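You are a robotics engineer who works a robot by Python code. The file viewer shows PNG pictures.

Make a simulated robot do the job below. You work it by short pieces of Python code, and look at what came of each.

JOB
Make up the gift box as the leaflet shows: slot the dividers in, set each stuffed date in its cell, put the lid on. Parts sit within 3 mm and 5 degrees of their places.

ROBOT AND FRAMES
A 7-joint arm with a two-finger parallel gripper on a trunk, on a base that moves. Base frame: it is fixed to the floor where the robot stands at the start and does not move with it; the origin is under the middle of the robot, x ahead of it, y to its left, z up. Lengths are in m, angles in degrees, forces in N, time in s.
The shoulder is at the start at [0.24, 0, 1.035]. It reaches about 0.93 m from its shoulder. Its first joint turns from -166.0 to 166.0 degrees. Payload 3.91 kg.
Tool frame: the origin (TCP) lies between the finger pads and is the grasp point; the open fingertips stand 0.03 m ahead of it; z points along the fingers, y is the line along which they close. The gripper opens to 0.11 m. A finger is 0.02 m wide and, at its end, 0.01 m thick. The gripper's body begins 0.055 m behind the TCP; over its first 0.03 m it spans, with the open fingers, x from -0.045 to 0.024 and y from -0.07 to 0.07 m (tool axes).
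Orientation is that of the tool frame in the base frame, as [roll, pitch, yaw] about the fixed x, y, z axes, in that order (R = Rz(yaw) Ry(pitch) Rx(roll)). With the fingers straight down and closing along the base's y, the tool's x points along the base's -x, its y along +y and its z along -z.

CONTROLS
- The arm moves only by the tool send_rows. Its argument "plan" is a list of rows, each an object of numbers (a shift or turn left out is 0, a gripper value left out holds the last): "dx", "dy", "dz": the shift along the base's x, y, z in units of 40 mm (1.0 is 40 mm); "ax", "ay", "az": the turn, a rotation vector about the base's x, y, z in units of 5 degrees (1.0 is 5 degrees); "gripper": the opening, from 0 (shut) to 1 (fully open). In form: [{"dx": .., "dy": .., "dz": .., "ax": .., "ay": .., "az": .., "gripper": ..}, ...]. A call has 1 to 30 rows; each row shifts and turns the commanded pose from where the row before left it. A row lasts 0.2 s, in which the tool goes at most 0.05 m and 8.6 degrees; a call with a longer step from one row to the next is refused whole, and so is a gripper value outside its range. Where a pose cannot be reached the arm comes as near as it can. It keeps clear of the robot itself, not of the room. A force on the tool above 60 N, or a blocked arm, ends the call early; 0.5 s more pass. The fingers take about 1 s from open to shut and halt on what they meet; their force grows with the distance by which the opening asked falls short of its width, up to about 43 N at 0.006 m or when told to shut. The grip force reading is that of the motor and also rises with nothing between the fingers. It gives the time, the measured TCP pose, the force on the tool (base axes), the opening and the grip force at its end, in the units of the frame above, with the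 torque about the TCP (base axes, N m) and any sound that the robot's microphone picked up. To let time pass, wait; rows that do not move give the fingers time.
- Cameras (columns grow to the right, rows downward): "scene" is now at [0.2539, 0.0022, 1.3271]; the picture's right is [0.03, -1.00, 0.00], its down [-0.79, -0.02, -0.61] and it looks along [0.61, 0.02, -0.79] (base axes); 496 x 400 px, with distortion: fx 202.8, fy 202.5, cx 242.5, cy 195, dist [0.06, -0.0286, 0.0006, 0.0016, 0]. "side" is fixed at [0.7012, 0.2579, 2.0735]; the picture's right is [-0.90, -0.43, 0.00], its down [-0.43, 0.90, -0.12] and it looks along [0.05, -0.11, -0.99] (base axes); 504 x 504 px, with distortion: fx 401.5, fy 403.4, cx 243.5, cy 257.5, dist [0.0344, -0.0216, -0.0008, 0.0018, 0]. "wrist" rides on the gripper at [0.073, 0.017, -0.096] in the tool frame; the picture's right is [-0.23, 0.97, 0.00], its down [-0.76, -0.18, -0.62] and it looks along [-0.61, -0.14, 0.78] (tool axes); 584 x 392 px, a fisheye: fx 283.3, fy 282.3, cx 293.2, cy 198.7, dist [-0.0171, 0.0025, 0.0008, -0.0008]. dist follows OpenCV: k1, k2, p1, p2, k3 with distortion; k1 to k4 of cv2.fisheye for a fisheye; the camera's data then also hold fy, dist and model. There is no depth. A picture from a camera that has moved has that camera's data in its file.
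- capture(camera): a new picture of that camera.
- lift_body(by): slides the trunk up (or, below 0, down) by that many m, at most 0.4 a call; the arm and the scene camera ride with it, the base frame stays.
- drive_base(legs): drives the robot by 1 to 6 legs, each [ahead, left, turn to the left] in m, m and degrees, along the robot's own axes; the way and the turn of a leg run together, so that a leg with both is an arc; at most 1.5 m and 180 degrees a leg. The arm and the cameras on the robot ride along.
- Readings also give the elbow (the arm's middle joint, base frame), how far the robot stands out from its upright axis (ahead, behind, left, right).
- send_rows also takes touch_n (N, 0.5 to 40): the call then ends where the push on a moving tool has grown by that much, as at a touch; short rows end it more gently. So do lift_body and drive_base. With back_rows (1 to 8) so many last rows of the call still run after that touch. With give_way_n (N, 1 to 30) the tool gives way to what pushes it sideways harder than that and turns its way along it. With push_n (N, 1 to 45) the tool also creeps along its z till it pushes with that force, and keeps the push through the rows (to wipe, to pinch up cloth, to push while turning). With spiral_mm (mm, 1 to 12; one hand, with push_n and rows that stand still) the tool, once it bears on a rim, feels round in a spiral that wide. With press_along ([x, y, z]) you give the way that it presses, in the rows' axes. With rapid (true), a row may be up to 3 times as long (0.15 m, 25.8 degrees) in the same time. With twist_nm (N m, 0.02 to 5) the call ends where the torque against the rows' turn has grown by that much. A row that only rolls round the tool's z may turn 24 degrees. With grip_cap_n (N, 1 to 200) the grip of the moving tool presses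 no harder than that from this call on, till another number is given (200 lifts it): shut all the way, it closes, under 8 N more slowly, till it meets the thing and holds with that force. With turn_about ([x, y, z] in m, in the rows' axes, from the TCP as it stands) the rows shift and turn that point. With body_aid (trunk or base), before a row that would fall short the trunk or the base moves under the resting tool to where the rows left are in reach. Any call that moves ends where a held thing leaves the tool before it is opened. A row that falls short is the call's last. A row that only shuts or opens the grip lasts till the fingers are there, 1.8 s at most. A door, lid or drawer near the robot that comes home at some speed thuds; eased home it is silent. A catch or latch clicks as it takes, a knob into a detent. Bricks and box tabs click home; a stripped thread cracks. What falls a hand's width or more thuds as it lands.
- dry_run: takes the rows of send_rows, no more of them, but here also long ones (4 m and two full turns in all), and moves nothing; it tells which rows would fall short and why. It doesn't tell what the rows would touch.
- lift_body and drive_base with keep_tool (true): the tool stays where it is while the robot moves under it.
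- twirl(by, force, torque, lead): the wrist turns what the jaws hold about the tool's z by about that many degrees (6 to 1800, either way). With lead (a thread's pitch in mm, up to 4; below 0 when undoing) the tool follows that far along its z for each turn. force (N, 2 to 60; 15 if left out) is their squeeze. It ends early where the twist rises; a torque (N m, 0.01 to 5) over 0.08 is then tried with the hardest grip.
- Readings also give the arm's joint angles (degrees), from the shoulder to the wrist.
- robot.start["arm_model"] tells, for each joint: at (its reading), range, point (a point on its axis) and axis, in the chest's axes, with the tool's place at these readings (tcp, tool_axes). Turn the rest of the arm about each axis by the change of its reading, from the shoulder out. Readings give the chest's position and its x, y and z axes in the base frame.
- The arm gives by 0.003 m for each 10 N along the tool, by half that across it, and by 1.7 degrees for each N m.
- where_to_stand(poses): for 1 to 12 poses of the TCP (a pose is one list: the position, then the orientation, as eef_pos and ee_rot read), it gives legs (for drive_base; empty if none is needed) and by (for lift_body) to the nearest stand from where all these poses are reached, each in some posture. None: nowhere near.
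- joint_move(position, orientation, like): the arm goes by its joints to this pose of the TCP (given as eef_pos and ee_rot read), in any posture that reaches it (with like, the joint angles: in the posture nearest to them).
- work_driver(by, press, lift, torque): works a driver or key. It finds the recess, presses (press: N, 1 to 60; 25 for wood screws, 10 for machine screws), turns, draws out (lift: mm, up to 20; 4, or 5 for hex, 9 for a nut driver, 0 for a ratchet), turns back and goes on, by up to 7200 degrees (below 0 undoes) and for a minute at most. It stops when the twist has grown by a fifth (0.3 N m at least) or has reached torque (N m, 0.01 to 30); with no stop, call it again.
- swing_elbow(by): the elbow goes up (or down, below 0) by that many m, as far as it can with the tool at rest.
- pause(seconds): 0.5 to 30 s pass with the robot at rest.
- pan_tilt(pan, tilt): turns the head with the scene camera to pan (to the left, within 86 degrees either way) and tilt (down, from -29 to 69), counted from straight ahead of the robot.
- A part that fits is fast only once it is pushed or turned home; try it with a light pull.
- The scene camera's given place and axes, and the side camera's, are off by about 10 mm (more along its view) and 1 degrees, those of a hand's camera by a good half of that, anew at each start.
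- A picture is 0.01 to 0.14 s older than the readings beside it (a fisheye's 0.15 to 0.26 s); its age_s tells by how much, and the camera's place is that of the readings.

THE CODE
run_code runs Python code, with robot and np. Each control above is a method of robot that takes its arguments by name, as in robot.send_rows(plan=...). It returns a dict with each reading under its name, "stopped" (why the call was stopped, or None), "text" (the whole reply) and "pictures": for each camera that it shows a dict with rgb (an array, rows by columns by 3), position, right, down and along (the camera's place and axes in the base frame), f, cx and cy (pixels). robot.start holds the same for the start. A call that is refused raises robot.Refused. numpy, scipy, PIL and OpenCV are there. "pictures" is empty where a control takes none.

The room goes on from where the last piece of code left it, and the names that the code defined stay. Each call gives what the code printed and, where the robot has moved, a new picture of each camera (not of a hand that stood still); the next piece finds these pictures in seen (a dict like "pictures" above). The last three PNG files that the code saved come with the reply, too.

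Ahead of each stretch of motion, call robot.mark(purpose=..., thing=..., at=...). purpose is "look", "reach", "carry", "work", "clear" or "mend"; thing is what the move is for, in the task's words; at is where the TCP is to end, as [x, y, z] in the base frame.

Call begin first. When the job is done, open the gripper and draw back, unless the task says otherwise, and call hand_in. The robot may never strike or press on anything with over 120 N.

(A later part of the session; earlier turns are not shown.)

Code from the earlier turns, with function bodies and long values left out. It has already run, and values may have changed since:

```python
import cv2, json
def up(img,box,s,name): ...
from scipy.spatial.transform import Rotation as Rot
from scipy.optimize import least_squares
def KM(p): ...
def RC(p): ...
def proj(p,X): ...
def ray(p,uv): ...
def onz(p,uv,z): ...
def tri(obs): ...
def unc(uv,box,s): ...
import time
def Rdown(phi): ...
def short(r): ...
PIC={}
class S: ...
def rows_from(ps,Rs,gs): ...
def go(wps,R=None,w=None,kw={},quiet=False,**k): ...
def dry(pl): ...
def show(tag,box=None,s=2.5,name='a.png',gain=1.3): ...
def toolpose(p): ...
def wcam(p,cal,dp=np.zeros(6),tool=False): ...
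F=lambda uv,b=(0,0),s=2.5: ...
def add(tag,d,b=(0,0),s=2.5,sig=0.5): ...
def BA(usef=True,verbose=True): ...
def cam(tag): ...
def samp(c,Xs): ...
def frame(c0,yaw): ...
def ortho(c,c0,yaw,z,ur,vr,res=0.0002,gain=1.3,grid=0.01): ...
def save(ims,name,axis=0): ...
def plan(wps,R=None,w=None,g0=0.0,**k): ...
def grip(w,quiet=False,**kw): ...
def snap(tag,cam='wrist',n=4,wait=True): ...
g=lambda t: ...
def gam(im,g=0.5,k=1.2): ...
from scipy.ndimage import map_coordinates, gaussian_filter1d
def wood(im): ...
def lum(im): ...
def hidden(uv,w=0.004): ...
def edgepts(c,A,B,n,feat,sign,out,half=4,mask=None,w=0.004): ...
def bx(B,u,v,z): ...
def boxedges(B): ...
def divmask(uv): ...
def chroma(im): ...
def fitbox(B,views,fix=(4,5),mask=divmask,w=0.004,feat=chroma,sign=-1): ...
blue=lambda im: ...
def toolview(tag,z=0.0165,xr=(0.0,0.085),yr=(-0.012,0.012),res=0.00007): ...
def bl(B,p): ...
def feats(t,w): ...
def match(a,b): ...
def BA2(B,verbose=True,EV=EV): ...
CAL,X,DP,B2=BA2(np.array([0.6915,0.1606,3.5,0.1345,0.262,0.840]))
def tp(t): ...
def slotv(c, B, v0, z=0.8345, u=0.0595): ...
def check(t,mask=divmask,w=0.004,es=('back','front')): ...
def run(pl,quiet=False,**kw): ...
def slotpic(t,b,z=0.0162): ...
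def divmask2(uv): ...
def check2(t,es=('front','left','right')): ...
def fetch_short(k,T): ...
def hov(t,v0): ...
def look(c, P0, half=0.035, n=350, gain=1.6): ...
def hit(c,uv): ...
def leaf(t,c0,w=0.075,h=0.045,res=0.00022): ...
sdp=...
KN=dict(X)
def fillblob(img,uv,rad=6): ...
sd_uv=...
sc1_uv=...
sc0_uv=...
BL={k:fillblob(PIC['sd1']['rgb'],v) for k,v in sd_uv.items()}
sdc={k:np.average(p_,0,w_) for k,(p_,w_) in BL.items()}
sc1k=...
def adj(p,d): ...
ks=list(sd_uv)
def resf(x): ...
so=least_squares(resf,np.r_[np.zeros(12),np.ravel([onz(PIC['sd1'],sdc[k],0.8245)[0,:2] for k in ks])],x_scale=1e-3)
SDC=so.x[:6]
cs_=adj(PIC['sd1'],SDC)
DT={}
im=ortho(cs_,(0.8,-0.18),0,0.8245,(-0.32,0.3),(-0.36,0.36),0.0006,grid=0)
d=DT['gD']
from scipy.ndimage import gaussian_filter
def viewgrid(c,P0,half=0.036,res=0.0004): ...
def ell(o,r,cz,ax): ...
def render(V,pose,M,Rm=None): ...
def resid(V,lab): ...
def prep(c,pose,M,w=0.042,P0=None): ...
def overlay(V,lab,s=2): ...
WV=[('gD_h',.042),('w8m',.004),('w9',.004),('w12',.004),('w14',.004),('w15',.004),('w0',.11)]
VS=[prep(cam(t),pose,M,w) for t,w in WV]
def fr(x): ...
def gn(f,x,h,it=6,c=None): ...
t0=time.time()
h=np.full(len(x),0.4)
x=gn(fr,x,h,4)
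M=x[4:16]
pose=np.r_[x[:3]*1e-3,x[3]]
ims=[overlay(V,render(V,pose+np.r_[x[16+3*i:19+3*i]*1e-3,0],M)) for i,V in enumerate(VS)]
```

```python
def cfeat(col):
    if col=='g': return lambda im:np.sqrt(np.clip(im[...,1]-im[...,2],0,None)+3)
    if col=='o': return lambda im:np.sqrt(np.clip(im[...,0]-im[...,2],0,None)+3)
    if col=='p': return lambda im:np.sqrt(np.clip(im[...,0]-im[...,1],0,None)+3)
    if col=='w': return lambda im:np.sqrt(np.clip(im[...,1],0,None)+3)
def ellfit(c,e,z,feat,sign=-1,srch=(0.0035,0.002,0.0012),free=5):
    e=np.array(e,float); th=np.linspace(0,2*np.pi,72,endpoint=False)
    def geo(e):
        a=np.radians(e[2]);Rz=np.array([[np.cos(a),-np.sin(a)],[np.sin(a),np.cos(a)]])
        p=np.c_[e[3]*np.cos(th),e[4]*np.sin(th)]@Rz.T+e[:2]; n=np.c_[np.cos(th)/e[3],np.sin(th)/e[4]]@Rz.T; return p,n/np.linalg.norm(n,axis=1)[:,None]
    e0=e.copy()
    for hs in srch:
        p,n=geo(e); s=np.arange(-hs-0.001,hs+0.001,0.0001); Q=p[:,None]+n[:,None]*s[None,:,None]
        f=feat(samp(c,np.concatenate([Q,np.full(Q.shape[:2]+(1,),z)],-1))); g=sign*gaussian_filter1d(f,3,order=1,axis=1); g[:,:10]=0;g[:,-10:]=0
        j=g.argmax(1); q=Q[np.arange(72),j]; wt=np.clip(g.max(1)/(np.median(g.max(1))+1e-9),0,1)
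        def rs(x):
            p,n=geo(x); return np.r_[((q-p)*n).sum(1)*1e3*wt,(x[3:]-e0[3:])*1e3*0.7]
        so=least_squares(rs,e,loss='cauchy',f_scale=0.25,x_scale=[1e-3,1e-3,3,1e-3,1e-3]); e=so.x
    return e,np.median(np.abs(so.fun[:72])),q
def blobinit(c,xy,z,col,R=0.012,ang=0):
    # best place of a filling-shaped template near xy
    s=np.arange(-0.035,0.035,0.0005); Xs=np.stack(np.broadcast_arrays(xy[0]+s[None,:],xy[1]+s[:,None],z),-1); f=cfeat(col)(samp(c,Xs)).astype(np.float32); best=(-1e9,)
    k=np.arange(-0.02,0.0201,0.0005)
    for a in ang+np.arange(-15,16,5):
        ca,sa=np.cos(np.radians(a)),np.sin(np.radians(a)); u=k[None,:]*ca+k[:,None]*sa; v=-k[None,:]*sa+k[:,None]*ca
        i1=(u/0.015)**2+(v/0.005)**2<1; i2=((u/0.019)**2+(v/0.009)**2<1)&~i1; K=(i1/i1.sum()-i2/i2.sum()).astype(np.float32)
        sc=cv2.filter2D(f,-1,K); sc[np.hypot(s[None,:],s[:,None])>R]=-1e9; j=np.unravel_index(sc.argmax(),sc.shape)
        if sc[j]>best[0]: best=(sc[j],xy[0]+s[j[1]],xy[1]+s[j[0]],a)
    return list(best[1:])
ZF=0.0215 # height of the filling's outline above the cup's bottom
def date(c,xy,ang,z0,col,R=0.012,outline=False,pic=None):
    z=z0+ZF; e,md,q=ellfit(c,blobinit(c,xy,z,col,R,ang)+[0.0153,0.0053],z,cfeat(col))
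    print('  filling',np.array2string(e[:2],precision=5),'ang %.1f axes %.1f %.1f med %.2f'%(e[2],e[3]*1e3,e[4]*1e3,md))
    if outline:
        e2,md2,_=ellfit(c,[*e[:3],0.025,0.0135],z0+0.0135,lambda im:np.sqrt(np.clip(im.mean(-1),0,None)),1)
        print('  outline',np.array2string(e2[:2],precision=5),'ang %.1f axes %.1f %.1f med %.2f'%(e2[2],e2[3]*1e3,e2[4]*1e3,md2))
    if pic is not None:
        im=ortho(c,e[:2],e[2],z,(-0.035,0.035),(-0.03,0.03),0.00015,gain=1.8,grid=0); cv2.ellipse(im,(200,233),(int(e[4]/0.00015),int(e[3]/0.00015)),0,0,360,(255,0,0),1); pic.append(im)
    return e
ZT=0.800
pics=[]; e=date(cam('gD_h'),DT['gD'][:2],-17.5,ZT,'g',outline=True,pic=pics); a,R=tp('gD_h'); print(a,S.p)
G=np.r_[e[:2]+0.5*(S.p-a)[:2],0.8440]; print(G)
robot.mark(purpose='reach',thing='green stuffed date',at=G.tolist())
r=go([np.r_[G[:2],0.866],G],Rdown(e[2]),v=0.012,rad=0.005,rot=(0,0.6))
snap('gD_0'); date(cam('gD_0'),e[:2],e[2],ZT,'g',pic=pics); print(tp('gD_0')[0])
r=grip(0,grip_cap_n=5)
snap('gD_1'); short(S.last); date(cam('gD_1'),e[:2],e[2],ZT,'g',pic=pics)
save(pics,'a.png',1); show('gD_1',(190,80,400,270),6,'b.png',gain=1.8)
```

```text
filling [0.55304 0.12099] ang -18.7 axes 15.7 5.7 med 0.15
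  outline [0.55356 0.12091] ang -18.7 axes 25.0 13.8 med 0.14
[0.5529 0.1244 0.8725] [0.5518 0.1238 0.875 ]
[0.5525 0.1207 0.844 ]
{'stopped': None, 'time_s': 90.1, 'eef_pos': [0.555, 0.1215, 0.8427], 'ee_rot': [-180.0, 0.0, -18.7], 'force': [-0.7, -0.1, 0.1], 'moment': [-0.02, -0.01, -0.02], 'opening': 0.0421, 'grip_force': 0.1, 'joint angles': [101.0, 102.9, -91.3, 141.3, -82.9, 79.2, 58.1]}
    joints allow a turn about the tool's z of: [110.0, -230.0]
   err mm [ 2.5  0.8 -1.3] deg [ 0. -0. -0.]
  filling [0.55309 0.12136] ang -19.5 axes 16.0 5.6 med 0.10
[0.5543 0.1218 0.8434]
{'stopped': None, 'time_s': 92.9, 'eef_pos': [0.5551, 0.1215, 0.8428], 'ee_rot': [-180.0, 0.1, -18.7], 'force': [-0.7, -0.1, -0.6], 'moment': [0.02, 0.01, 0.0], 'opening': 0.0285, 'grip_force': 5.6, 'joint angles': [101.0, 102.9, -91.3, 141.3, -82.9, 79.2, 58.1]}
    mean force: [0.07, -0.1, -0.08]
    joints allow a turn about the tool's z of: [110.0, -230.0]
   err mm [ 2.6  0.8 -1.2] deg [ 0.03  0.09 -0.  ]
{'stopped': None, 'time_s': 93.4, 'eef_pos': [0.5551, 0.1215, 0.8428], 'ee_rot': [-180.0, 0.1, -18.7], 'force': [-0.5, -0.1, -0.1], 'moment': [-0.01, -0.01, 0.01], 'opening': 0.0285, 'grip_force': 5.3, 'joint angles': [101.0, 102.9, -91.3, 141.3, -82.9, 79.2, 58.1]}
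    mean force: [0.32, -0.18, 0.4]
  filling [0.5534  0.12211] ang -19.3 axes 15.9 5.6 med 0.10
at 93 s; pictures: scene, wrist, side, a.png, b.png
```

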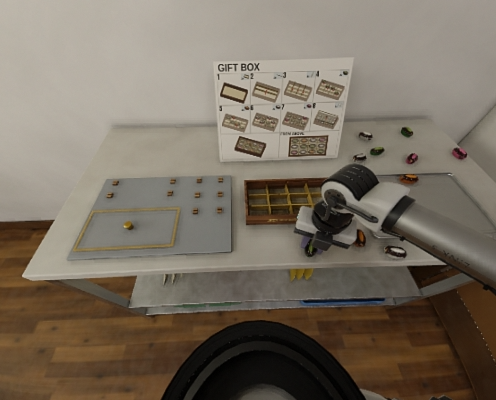

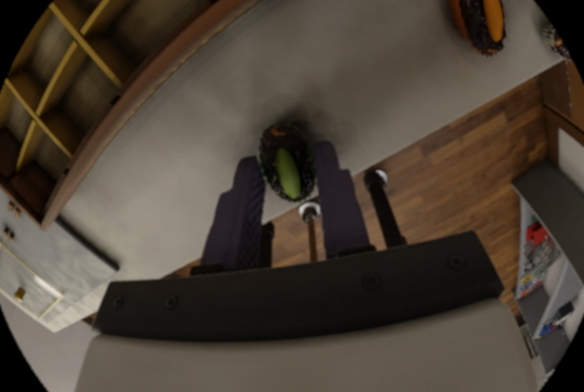

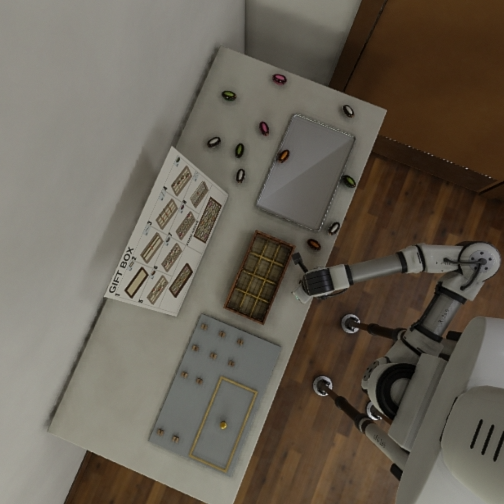

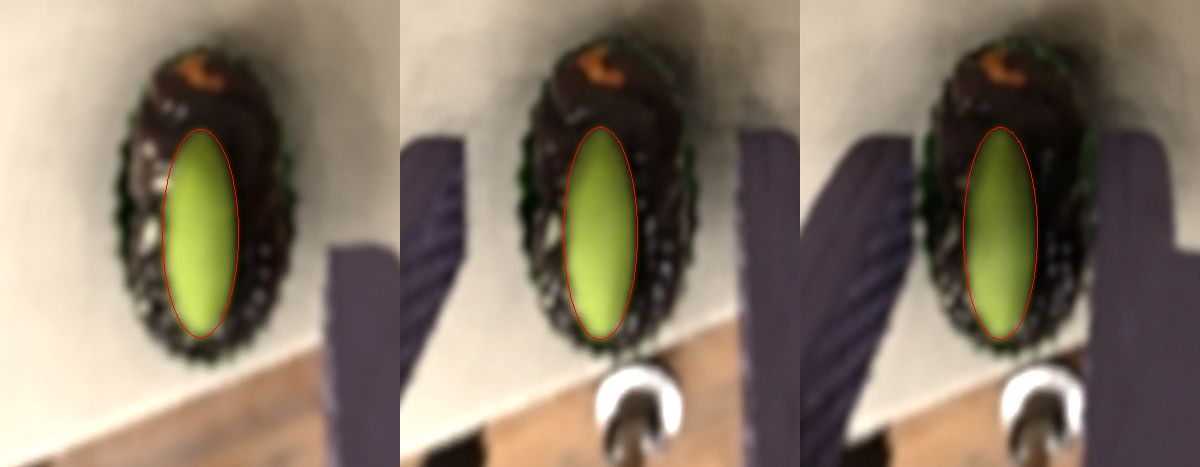

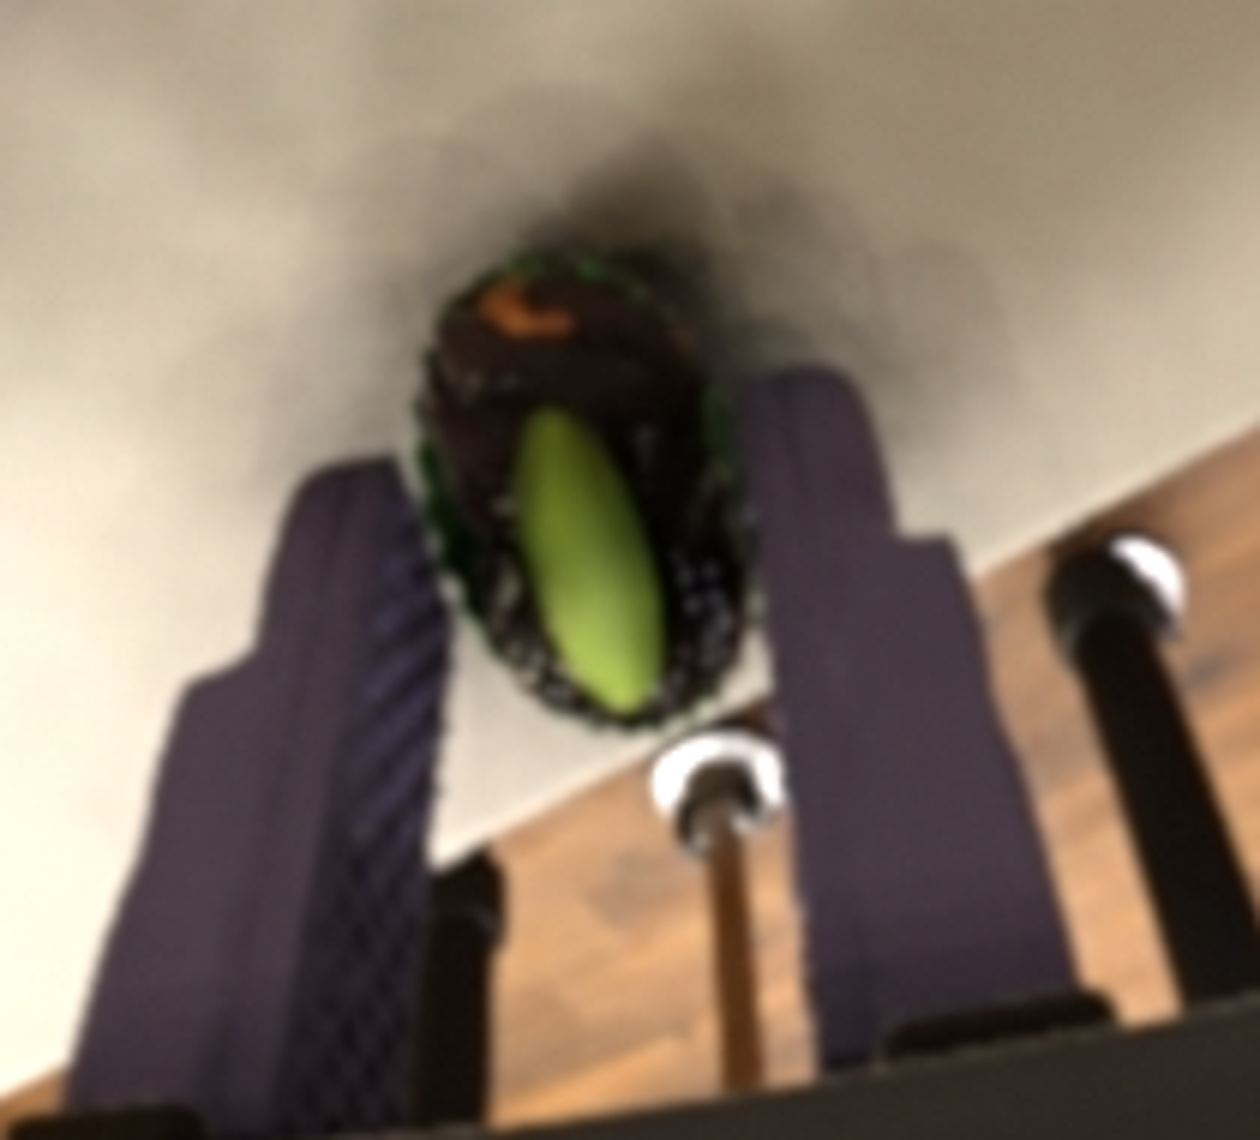

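```python
class TC: pass
def toolcam(t):
    # camera in a frame that rides with the tool: x = tool x, y = -tool y, z = -tool z (up), origin at the TCP
    c=wcam(PIC[t],CAL,tool=True); Fl=np.array([1,-1,-1.])
    for k in('position','right','down','along'): c[k]=c[k]*Fl
    return c
def inhand(t,col,hz,pic=None):  # hz: TCP height above the cup's bottom
    return date(toolcam(t),(0,0),0,-hz,col,R=0.006,pic=pic)
pics=[]; inhand('gD_1','g',0.0434,pics)
C=bx([0.6940,0.1622,3.45],0,0.03075,0.858)
robot.mark(purpose='carry',thing='green stuffed date',at=C.tolist())
r=go([S.p+[0,0,0.012]],n=3,quiet=True)
snap('gD_2'); print(S.last['opening'],S.last['grip_force']); inhand('gD_2','g',0.0434,pics)
robot.pause(seconds=1.0); snap('gD_3'); print(S.last['opening'],S.last['grip_force']); inhand('gD_3','g',0.0434,pics)
save(pics,'a.png',1)
```

```text
filling [-0.00101  0.00008] ang -0.7 axes 15.9 5.6 med 0.10
0.0285 5.1
  filling [-0.001    0.00007] ang -0.6 axes 15.9 5.6 med 0.10
0.0285 5.5
  filling [-0.00099  0.00007] ang -0.7 axes 15.9 5.6 med 0.10
at 96 s; pictures: scene, wrist, side, a.png
```

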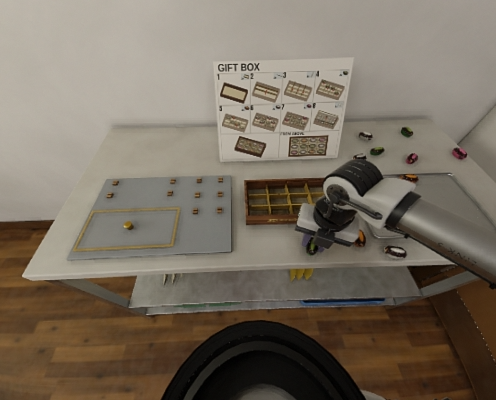

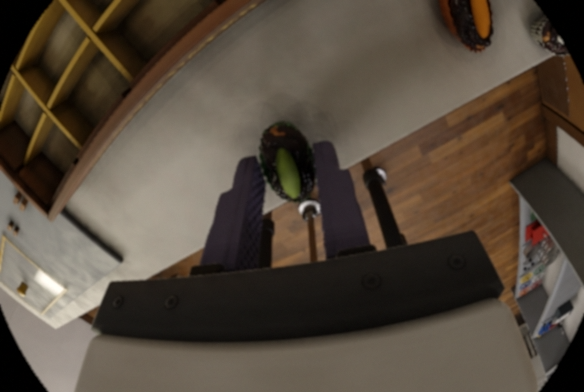

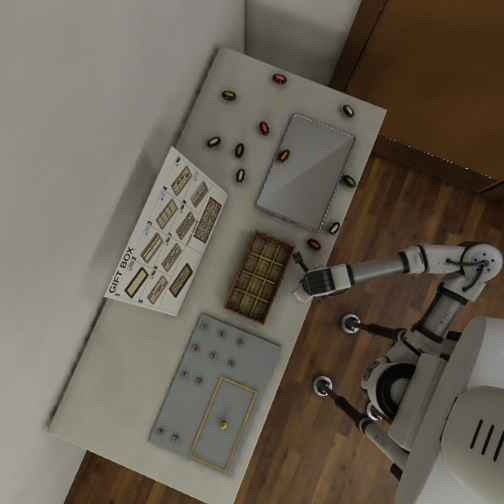

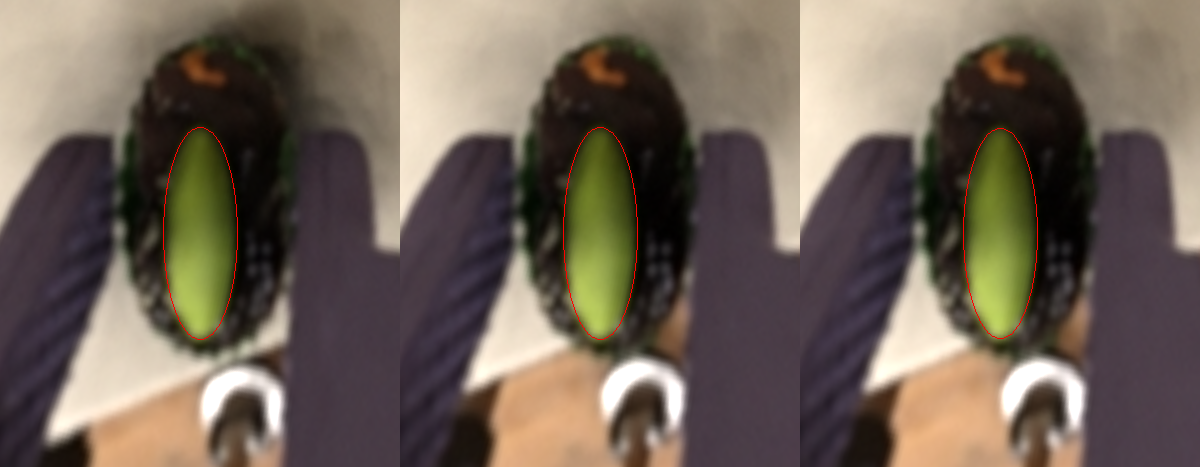

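```python
PU,PV=0.0393,0.0615
BG=np.array([0.6940,0.1622,3.45,0.8255])
def yel(im): return im[...,0]+0.5*im[...,1]-1.2*im[...,2]
def grid(t,w=0.0285,held=True,G0=None,verbose=True,c=None):
    c=cam(t) if c is None else c; G=(BG if G0 is None else G0).copy()
    pts=[(su*PU/2,v,0) for su in(-1,1) for v in np.arange(-0.114,0.1141,0.003) if min(abs(v-k*PV) for k in(-1,0,1))>0.006]
    pts+=[(u,k*PV,1) for k in(-1,0,1) for u in np.arange(-0.051,0.0511,0.003) if abs(abs(u)-PU/2)>0.005]
    pts=np.array(pts); ax=pts[:,2].astype(int)
    def W(G,uv):
        o,eu,ev=frame(G[:2],G[2]); return o+uv[...,:1]*eu+uv[...,1:2]*ev+[0,0,G[3]]
    px=proj(c,W(G,pts)); ok=~hidden(px,w)
    if held:
        th=np.linspace(0,6.28,30); hull=cv2.convexHull(proj(wcam(PIC[t],CAL,tool=True),np.concatenate([np.c_[0.027*np.cos(th),0.016*np.sin(th),np.full(30,z)] for z in(0.028,0.036)])).astype(np.float32))
        ok&=np.array([cv2.pointPolygonTest(hull,(float(a),float(b)),True)<-5 for a,b in px])
    ok&=np.linalg.norm(W(G,pts)-c['position'],axis=1)<2.0*(c['position'][2]-G[3])
    pts,ax=pts[ok],ax[ok]; nn=np.eye(2)[ax]; tt=np.eye(2)[1-ax]
    for hs in(0.005,0.0025,0.0015):
        s=np.arange(-0.008,0.00801,0.0001)
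        f=np.mean([yel(samp(c,W(G,pts[:,None,:2]+s[None,:,None]*nn[:,None]+k*tt[:,None]))) for k in(-0.001,0,0.001)],0)
        g=gaussian_filter1d(f,3,order=1,axis=1); a_,b_=np.roll(g,16,1),-np.roll(g,-16,1); sc=np.sqrt(np.clip(a_,0,None)*np.clip(b_,0,None)); sc[:,np.abs(s)>hs]=0
        j=sc.argmax(1); wt=np.clip(sc.max(1)/np.percentile(sc.max(1),60),0,1); Q=W(G,pts[:,:2]+s[j][:,None]*nn); ry=Q-c['position']
        def rs(x):
            q=c['position']+ry*((x[3]-c['position'][2])/ry[:,2])[:,None]; o,eu,ev=frame(x[:2],x[2]); l=np.c_[(q-o)@eu,(q-o)@ev]
            return np.r_[((l-pts[:,:2])*nn).sum(1)*1e3*wt,(x[3]-0.8255)*1e3*0.15]
        so=least_squares(rs,G,loss='cauchy',f_scale=0.25,x_scale=[1e-3,1e-3,0.3,1e-3]); G=so.x
    if verbose: print('  grid',np.array2string(G,precision=5),'n',(ax==0).sum(),(ax==1).sum(),'med %.2f'%np.median(np.abs(so.fun)))
    return G
for t,w,hd in [('w21',0.004,False),('w22',0.004,False),('gD_h',0.042,False)]: grid(t,w,hd)
def cellpose(G,cell,ih,flip,z):
    phi=G[2]+flip*90-ih[2]; a=np.radians(phi); off=np.array([[np.cos(a),-np.sin(a)],[np.sin(a),np.cos(a)]])@ih[:2]
    p=bx(G,cell[0],cell[1],z); p[:2]-=off; return p,phi
ih=inhand('gD_3','g',0.0434); cell=(0,PV/2)
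T,phi=cellpose(BG,cell,ih,-1,0.875)
r=go([np.r_[S.p[:2],0.915],np.r_[T[:2],0.915],T],Rdown(phi),v=0.03,rad=0.03,rot=(0.15,0.85))
def where(t,col,hz,cell,w=0.0285,pic=None):
    G=grid(t,w); ih=inhand(t,col,hz,pic); a,R=tp(t); p=a+R@np.array([ih[0],-ih[1],hz]); l=bl(G,p)
    ang=(np.degrees(np.arctan2(R[1,0],R[0,0]))+ih[2]-G[2])%180-90
    print('  date off its place: du %.2f dv %.2f ang %.1f; tips over dividers %.1f'%((l[0]-cell[0])*1e3,(l[1]-cell[1])*1e3,ang,(a[2]-0.03-G[3])*1e3))
    return np.array([l[0]-cell[0],l[1]-cell[1]]),ang,a[2]-0.03-G[3],G
snap('gD_4',n=6); err,ang,ht,G=where('gD_4','g',0.0434,cell)
save(ortho(cam('gD_4'),G[:2],G[2],G[3],(-0.075,0.075),(-0.14,0.14),0.0002,gain=1.8),'a.png')
```

```text
grid [0.69379 0.16267 3.49164 0.82508] n 113 66 med 0.08
  grid [0.69349 0.16186 3.40571 0.82717] n 97 61 med 0.08
  grid [0.69542 0.16208 3.19744 0.82528] n 35 31 med 0.07
  filling [-0.00099  0.00007] ang -0.7 axes 15.9 5.6 med 0.10
{'stopped': None, 'time_s': 99.8, 'eef_pos': [0.6916, 0.1933, 0.8734], 'ee_rot': [-179.9, 0.0, -86.1], 'force': [-0.2, 0.5, -0.2], 'moment': [0.01, 0.01, -0.01], 'opening': 0.0285, 'grip_force': 4.7, 'joint angles': [72.8, 107.5, -92.8, 121.6, -76.4, 78.6, 133.0]}
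    joints allow a turn about the tool's z of: [40.0, -300.0]
   err mm [-0.6  1.4 -1.6] deg [ 0.01 -0.1  -0.27]
  grid [0.69375 0.16137 3.13387 0.82639] n 59 39 med 0.01
  filling [-0.00087 -0.0001 ] ang -0.5 axes 16.1 5.5 med 0.09
  date off its place: du -0.49 dv 1.45 ang 0.4; tips over dividers 17.2
at 100 s; pictures: scene, wrist, side, a.png
```

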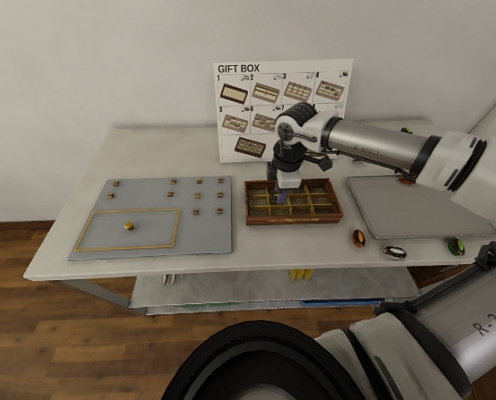

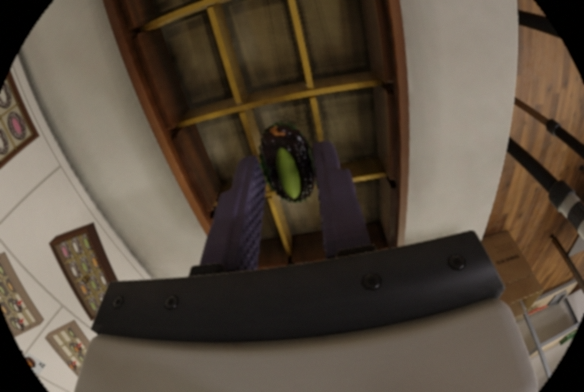

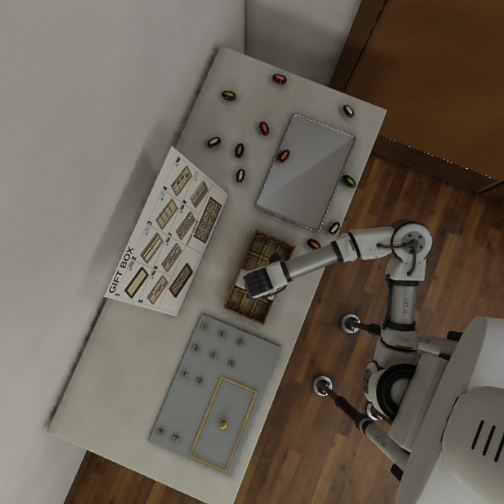

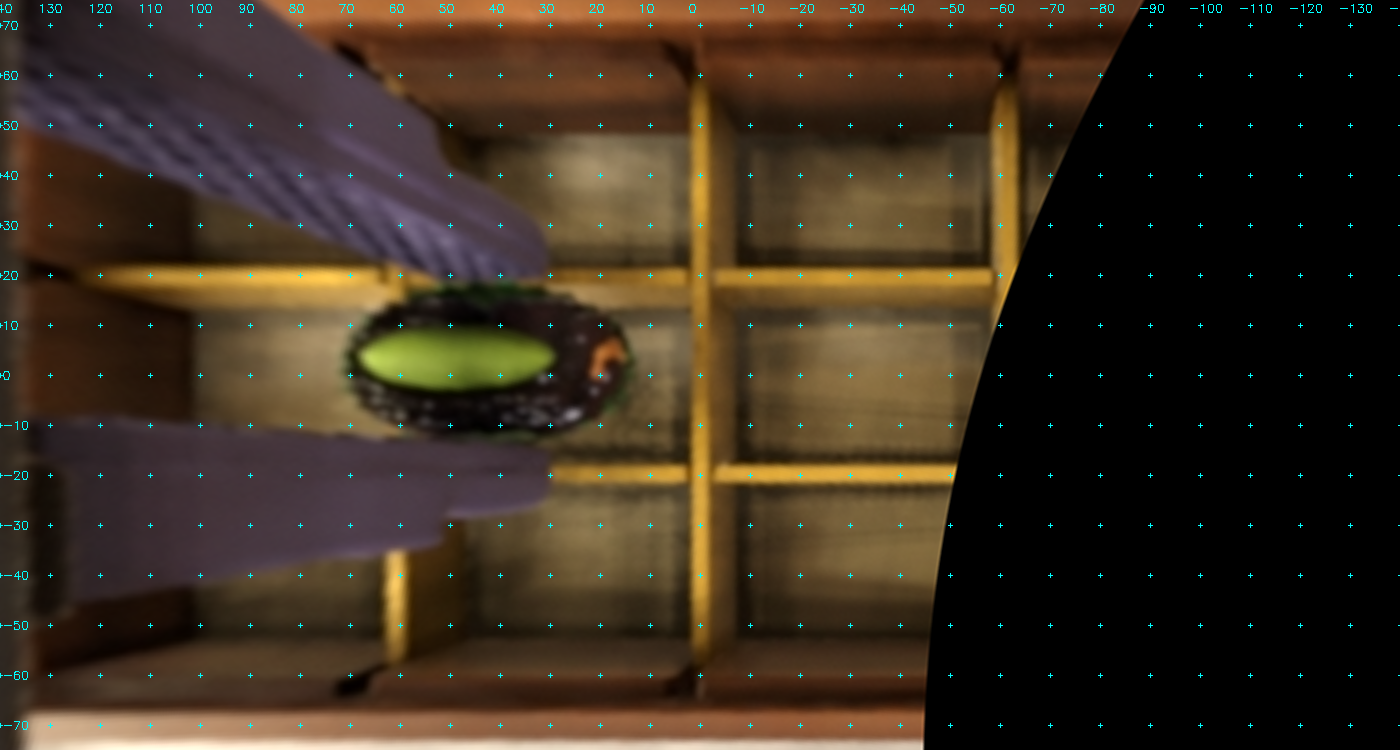

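```python
def lower(err,ang,dz,G,touch=3,quiet=False):
    o,eu,ev=frame(G[:2],G[2]); T=S.p-err[0]*eu-err[1]*ev-[0,0,dz]
    return go([S.p+(T-S.p)*[1,1,0.4],T],Rot.from_euler('z',-ang,degrees=True)*S.R,n=max(4,int(dz/0.004)+2),rad=0.003,rot=(0,0.5),kw=dict(touch_n=touch) if touch else {},quiet=quiet)
r=lower(err,ang,ht+0.004,G)
snap('gD_5',n=6); short(S.last); err,ang,ht,G=where('gD_5','g',0.0434,cell)
save(ortho(cam('gD_5'),G[:2],G[2],G[3],(-0.075,0.075),(-0.14,0.14),0.0002,gain=1.8),'a.png')
```

```text
{'stopped': "stopped in row 6: the force on the tool changed by as much as was asked; the commanded pose now lies on the row's line, as far along as the tool got", 'time_s': 102.1, 'eef_pos': [0.6931, 0.192, 0.8582], 'ee_rot': [-179.9, 0.0, -86.5], 'force': [-0.1, -0.2, 0.2], 'moment': [0.02, -0.02, 0.01], 'opening': 0.0285, 'grip_force': 5.2, 'joint angles': [72.4, 106.6, -94.8, 121.6, -78.2, 77.4, 133.7]}
    joints allow a turn about the tool's z of: [40.0, -300.0]
    stopped in row 6: the force on the tool changed by as much as was asked; the commanded pose now lies on the row's line, as far along as the tool got
   err mm [0.4 1.5 0. ] deg [ 0.01 -0.1  -0.3 ]
{'stopped': None, 'time_s': 102.6, 'eef_pos': [0.6931, 0.192, 0.8582], 'ee_rot': [-180.0, 0.0, -86.5], 'force': [-0.2, -0.2, -0.4], 'moment': [0.01, 0.0, -0.02], 'opening': 0.0285, 'grip_force': 5.5, 'joint angles': [72.4, 106.6, -94.8, 121.6, -78.2, 77.4, 133.7]}
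    mean force: [-0.41, -0.02, 0.45]
  grid [0.69466 0.16188 3.23307 0.82581] n 52 37 med 0.02
  filling [-0.00088 -0.00008] ang -0.6 axes 16.0 5.5 med 0.10
  date off its place: du 0.01 dv 0.01 ang -0.2; tips over dividers 2.2
at 103 s; pictures: scene, wrist, side, a.png
```

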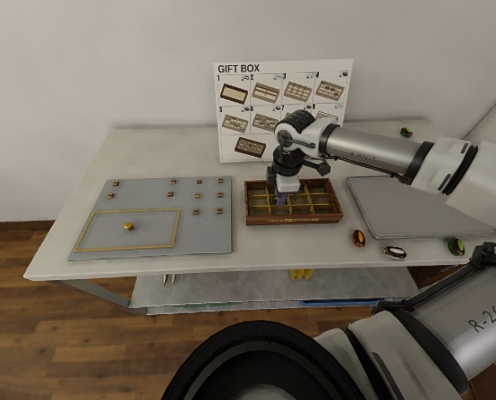

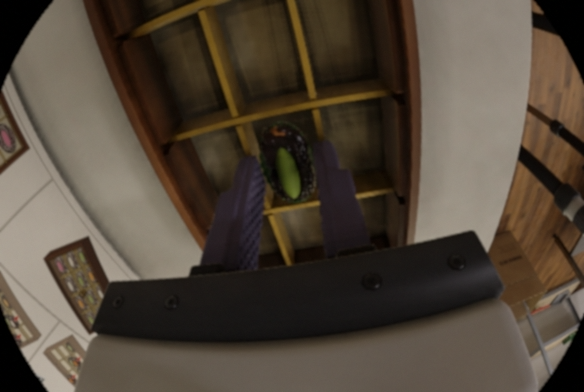

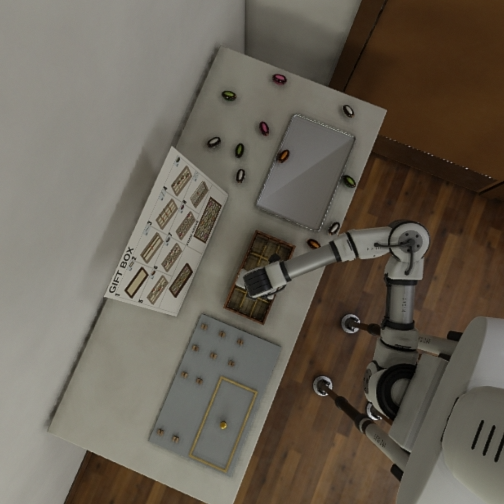

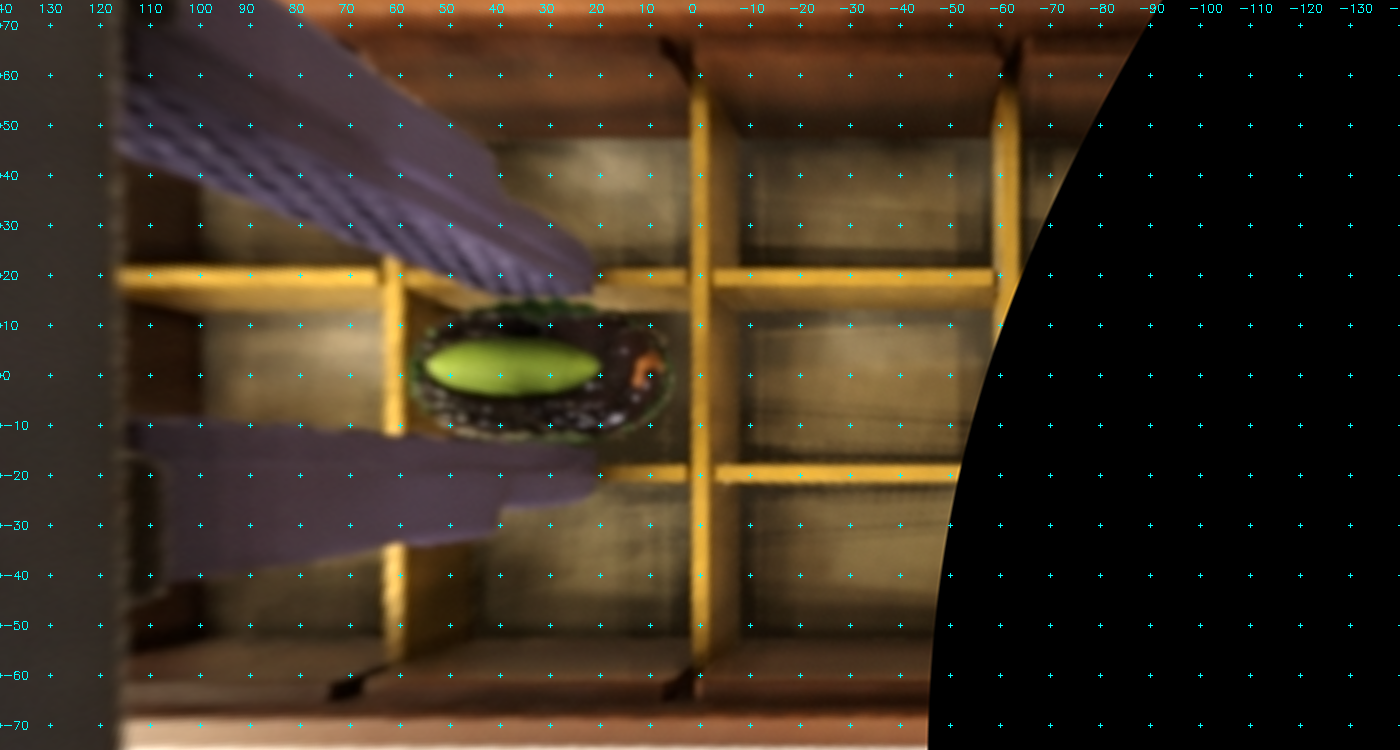

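```python
robot.mark(purpose='clear',thing='green stuffed date',at=[S.p[0],S.p[1],0.91])
r=grip(0.036)
def placed(t,cell,col,w,G=None,pic=None,R=0.006):
    G=grid(t,w,held=True) if G is None else G
    e=date(cam(t),bx(G,*cell,0)[:2],G[2]+90,G[3]-0.0218,col,R=R,pic=pic); l=bl(G,[e[0],e[1],0])
    print('  placed %s (%.0f,%.0f): du %.2f dv %.2f ang %.1f'%(col,cell[0]*1e3,cell[1]*1e3,(l[0]-cell[0])*1e3,(l[1]-cell[1])*1e3,(e[2]-G[2])%180-90)); return G
snap('gD_6',n=6); pics=[]; G=placed('gD_6',cell,'g',0.036,pic=pics)
save(ortho(cam('gD_6'),G[:2],G[2],G[3],(-0.075,0.075),(-0.14,0.14),0.0002,gain=1.8),'a.png'); save(pics,'b.png',1)
```

```text
{'stopped': None, 'time_s': 103.8, 'eef_pos': [0.6931, 0.192, 0.8583], 'ee_rot': [-180.0, 0.0, -86.6], 'force': [-1.2, -0.1, 0.8], 'moment': [0.0, 0.0, 0.01], 'opening': 0.0391, 'grip_force': 0.0, 'joint angles': [72.4, 106.6, -94.8, 121.6, -78.1, 77.4, 133.7]}
    mean force: [-0.13, 0.17, -0.02]
    joints allow a turn about the tool's z of: [40.0, -300.0]
   err mm [0.4 1.5 0.1] deg [ 0.  -0.  -0.4]
  grid [0.69449 0.16179 3.24027 0.82628] n 54 36 med 0.01
  filling [0.69342 0.19446] ang 93.1 axes 16.4 5.7 med 0.10
  placed g (0,31): du 0.78 dv 1.93 ang -0.1
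at 104 s; pictures: scene, wrist, side, a.png, b.png
```

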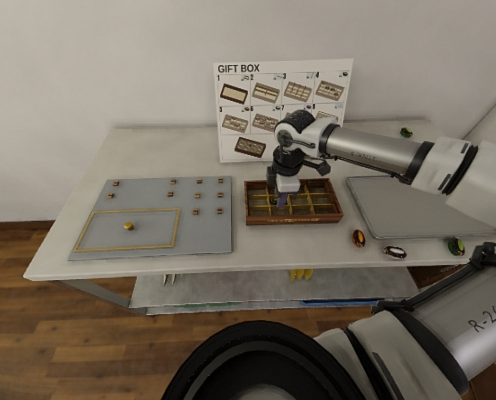

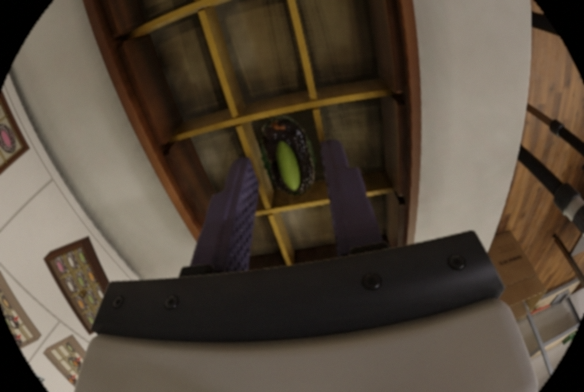

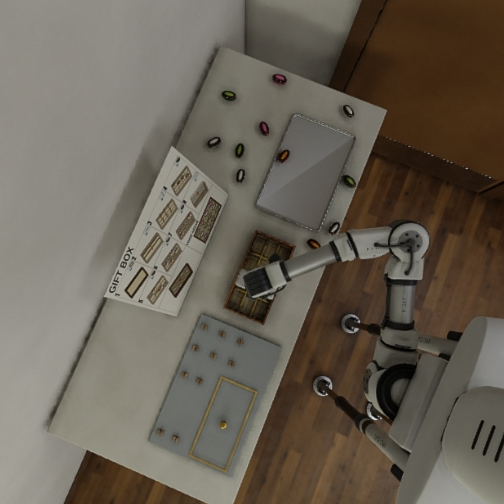

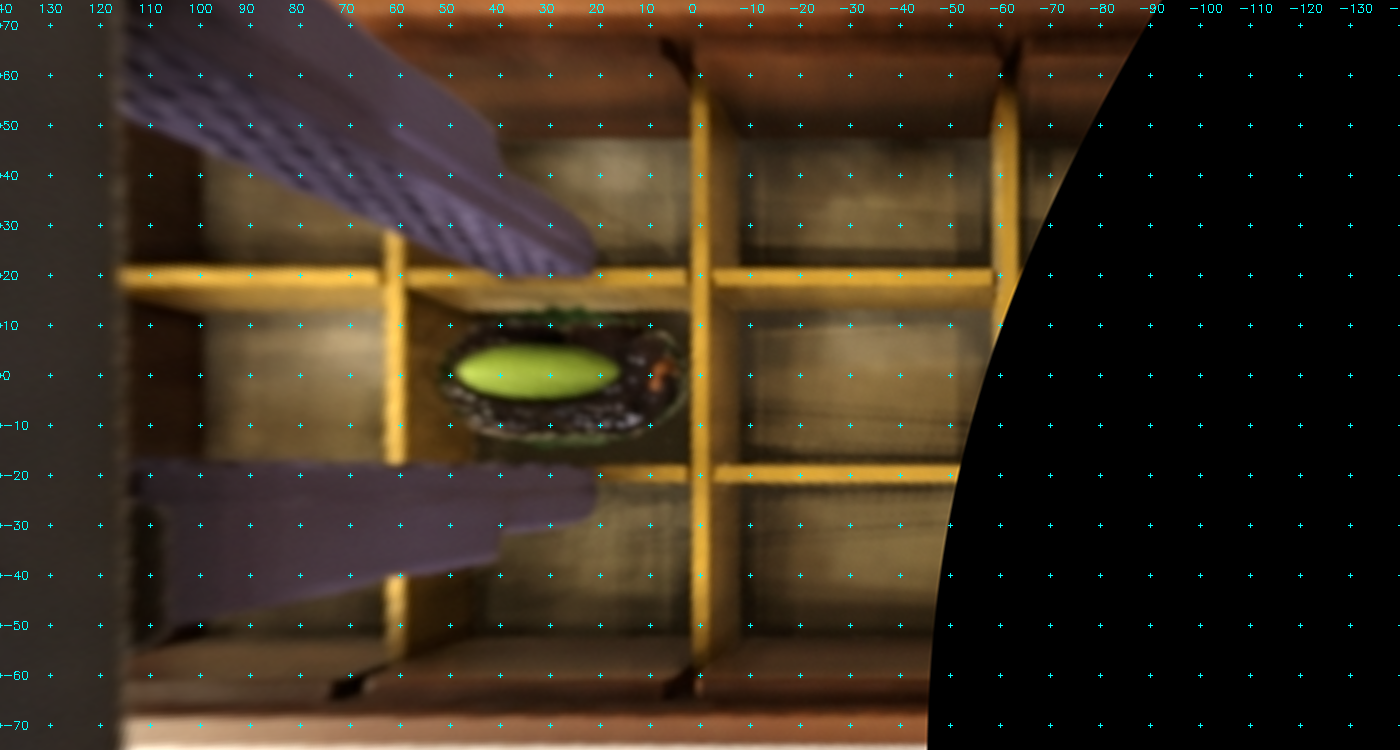

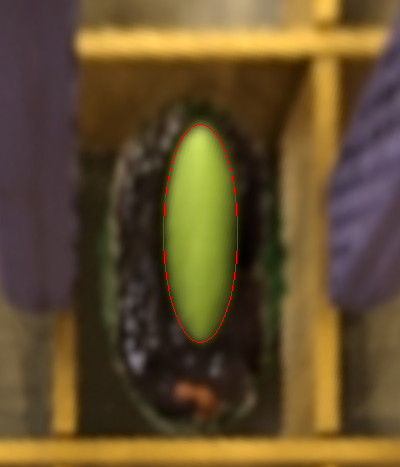

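```python
print(S.last['opening'])
d=DT['gC']; yaw=d[2]-180
robot.mark(purpose='reach',thing='green stuffed date',at=[d[0],d[1],0.847])
pl=plan([np.r_[S.p[:2],0.92],[d[0],d[1],0.92],[d[0],d[1],0.878]],Rdown(yaw),0.042,g0=0.25,v=0.04,rad=0.03,rot=(0.1,0.9)); dry(pl)
r=run(pl)
snap('gC_h',n=6); pics=[]; e=date(cam('gC_h'),d[:2],yaw,ZT,'g',outline=True,pic=pics); print(tp('gC_h')[0],S.p); show('gC_h',(150,40,440,280),4.5,'a.png',gain=1.5)
```

```text
0.0365
every row is in reach
{'stopped': None, 'time_s': 108.0, 'eef_pos': [0.5674, -0.2411, 0.8783], 'ee_rot': [-179.9, 0.1, -24.6], 'force': [0.4, -0.8, 0.1], 'moment': [0.03, 0.0, -0.04], 'opening': 0.0426, 'grip_force': 0.1, 'joint angles': [103.0, 95.5, -89.1, 82.2, -84.5, 91.6, 4.0]}
    joints allow a turn about the tool's z of: [170.0, -170.0]
   err mm [1.4 0.4 0.3] deg [0.13 0.05 0.21]
  filling [ 0.56856 -0.24194] ang -20.5 axes 15.8 5.9 med 0.13
  outline [ 0.56816 -0.24186] ang -20.3 axes 24.6 13.8 med 0.22
[ 0.5677 -0.2417  0.8775] [ 0.566  -0.2415  0.878 ]
at 108 s; pictures: scene, wrist, side, a.png
```

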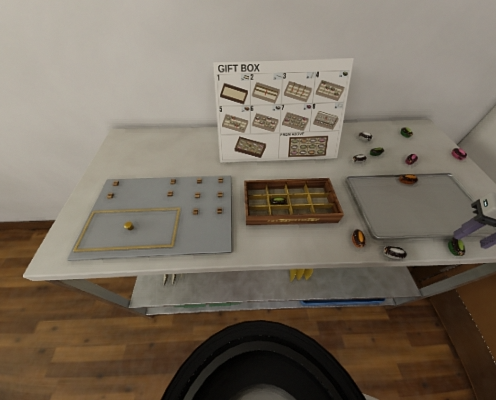

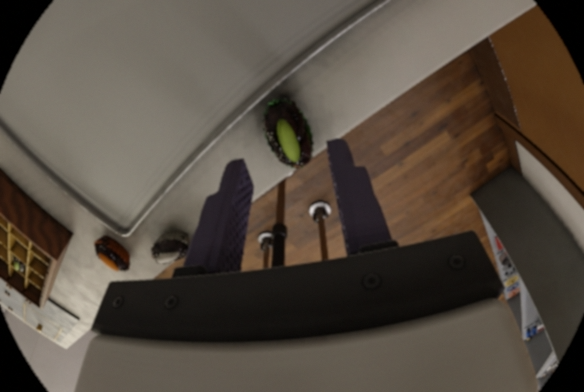

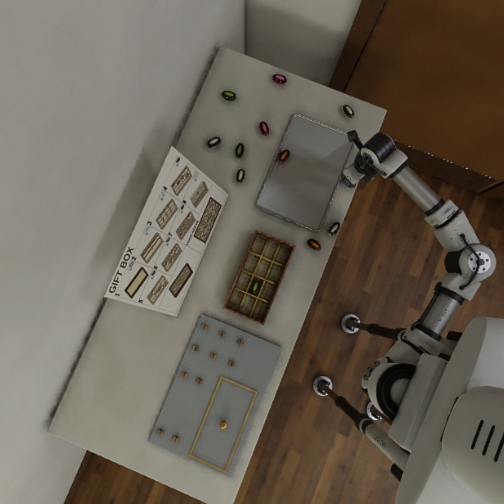

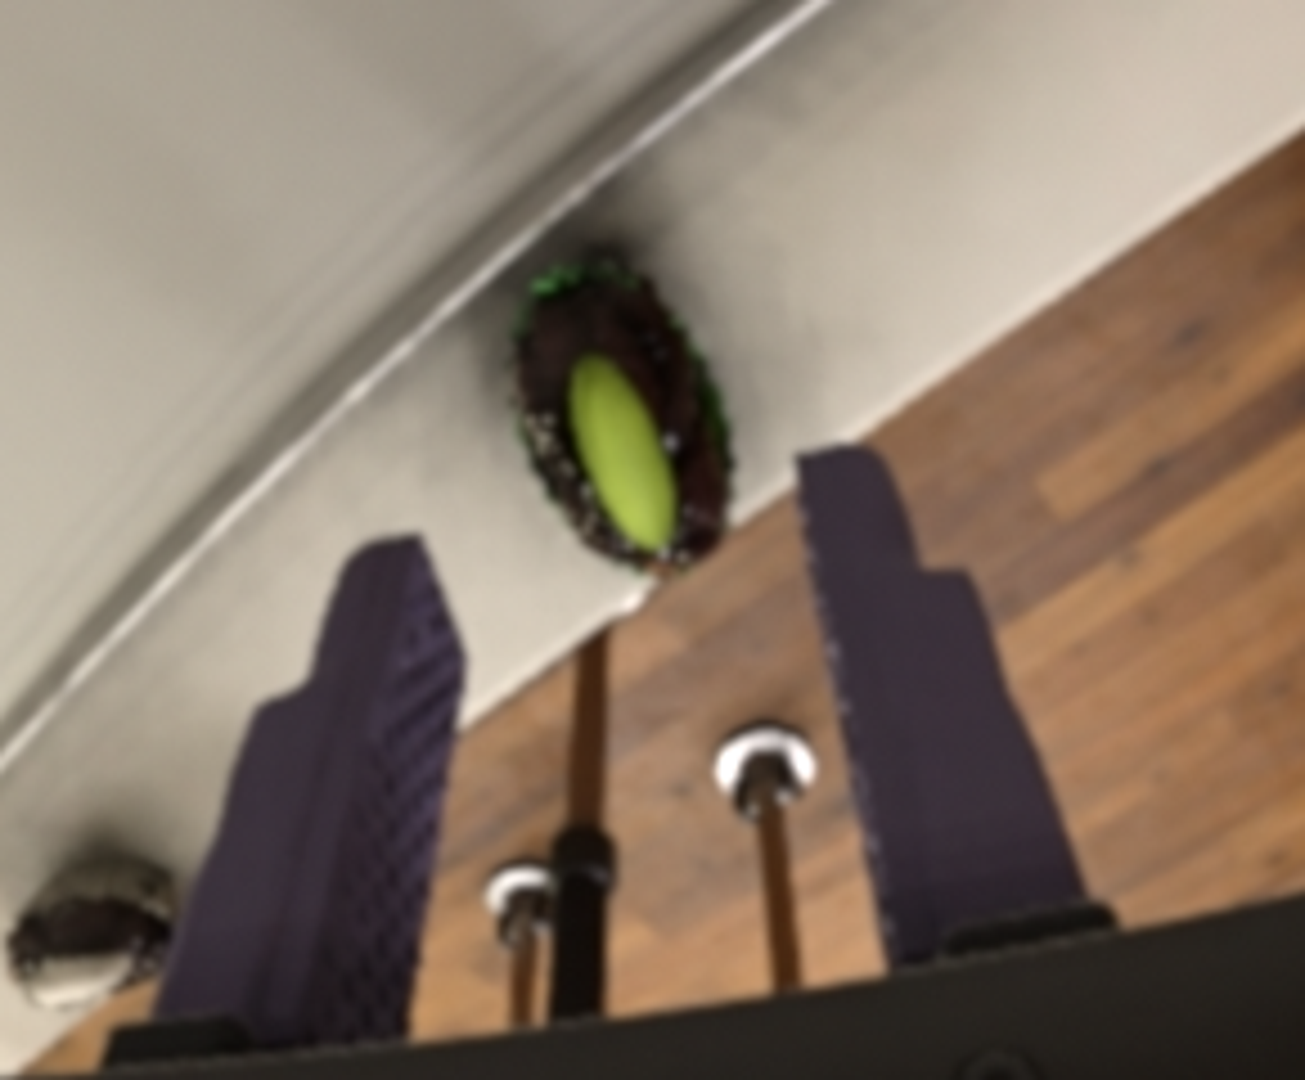

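```python
def pick(name,e,col,z,thing,R=None,z0=ZT,cap=5):
    a,_=tp(name+'_h'); G=np.r_[e[:2]+0.6*(S.p-a)[:2],z]
    robot.mark(purpose='reach',thing=thing,at=G.tolist())
    r=go([np.r_[G[:2],z+0.02],G],Rdown(e[2]) if R is None else R,v=0.012,rad=0.005,rot=(0,0.5),quiet=True)
    r=grip(0,quiet=True,grip_cap_n=cap); snap(name+'_1',n=3); a,_=tp(name+'_1'); hz=0.5*(a[2]+z)-z0
    print('  grip: opening',S.last['opening'],'force',S.last['grip_force'],'z',a[2].round(4),S.last['mean force'] if 'mean force' in S.last else ''); return hz
hz=pick('gC',e,'g',0.8470,'green stuffed date'); pics=[]; ih=inhand('gC_1','g',hz,pics)
cell=(0,-PV/2); C=bx(BG,*cell,0.858)
robot.mark(purpose='carry',thing='green stuffed date',at=C.tolist())
r=go([S.p+[0,0,0.008]],n=2,quiet=True)
snap('gC_2'); print(S.last['opening'],S.last['grip_force']); ih=inhand('gC_2','g',hz,pics)
save(pics,'a.png',1)
```

```text
grip: opening 0.0216 force 4.4 z 0.845 [-0.05, 0.13, 0.39]
  filling [0.00125 0.00004] ang 0.3 axes 16.0 5.6 med 0.11
0.0216 3.8
  filling [0.00125 0.00006] ang 0.5 axes 15.9 5.7 med 0.11
at 114 s; pictures: scene, wrist, side, a.png
```

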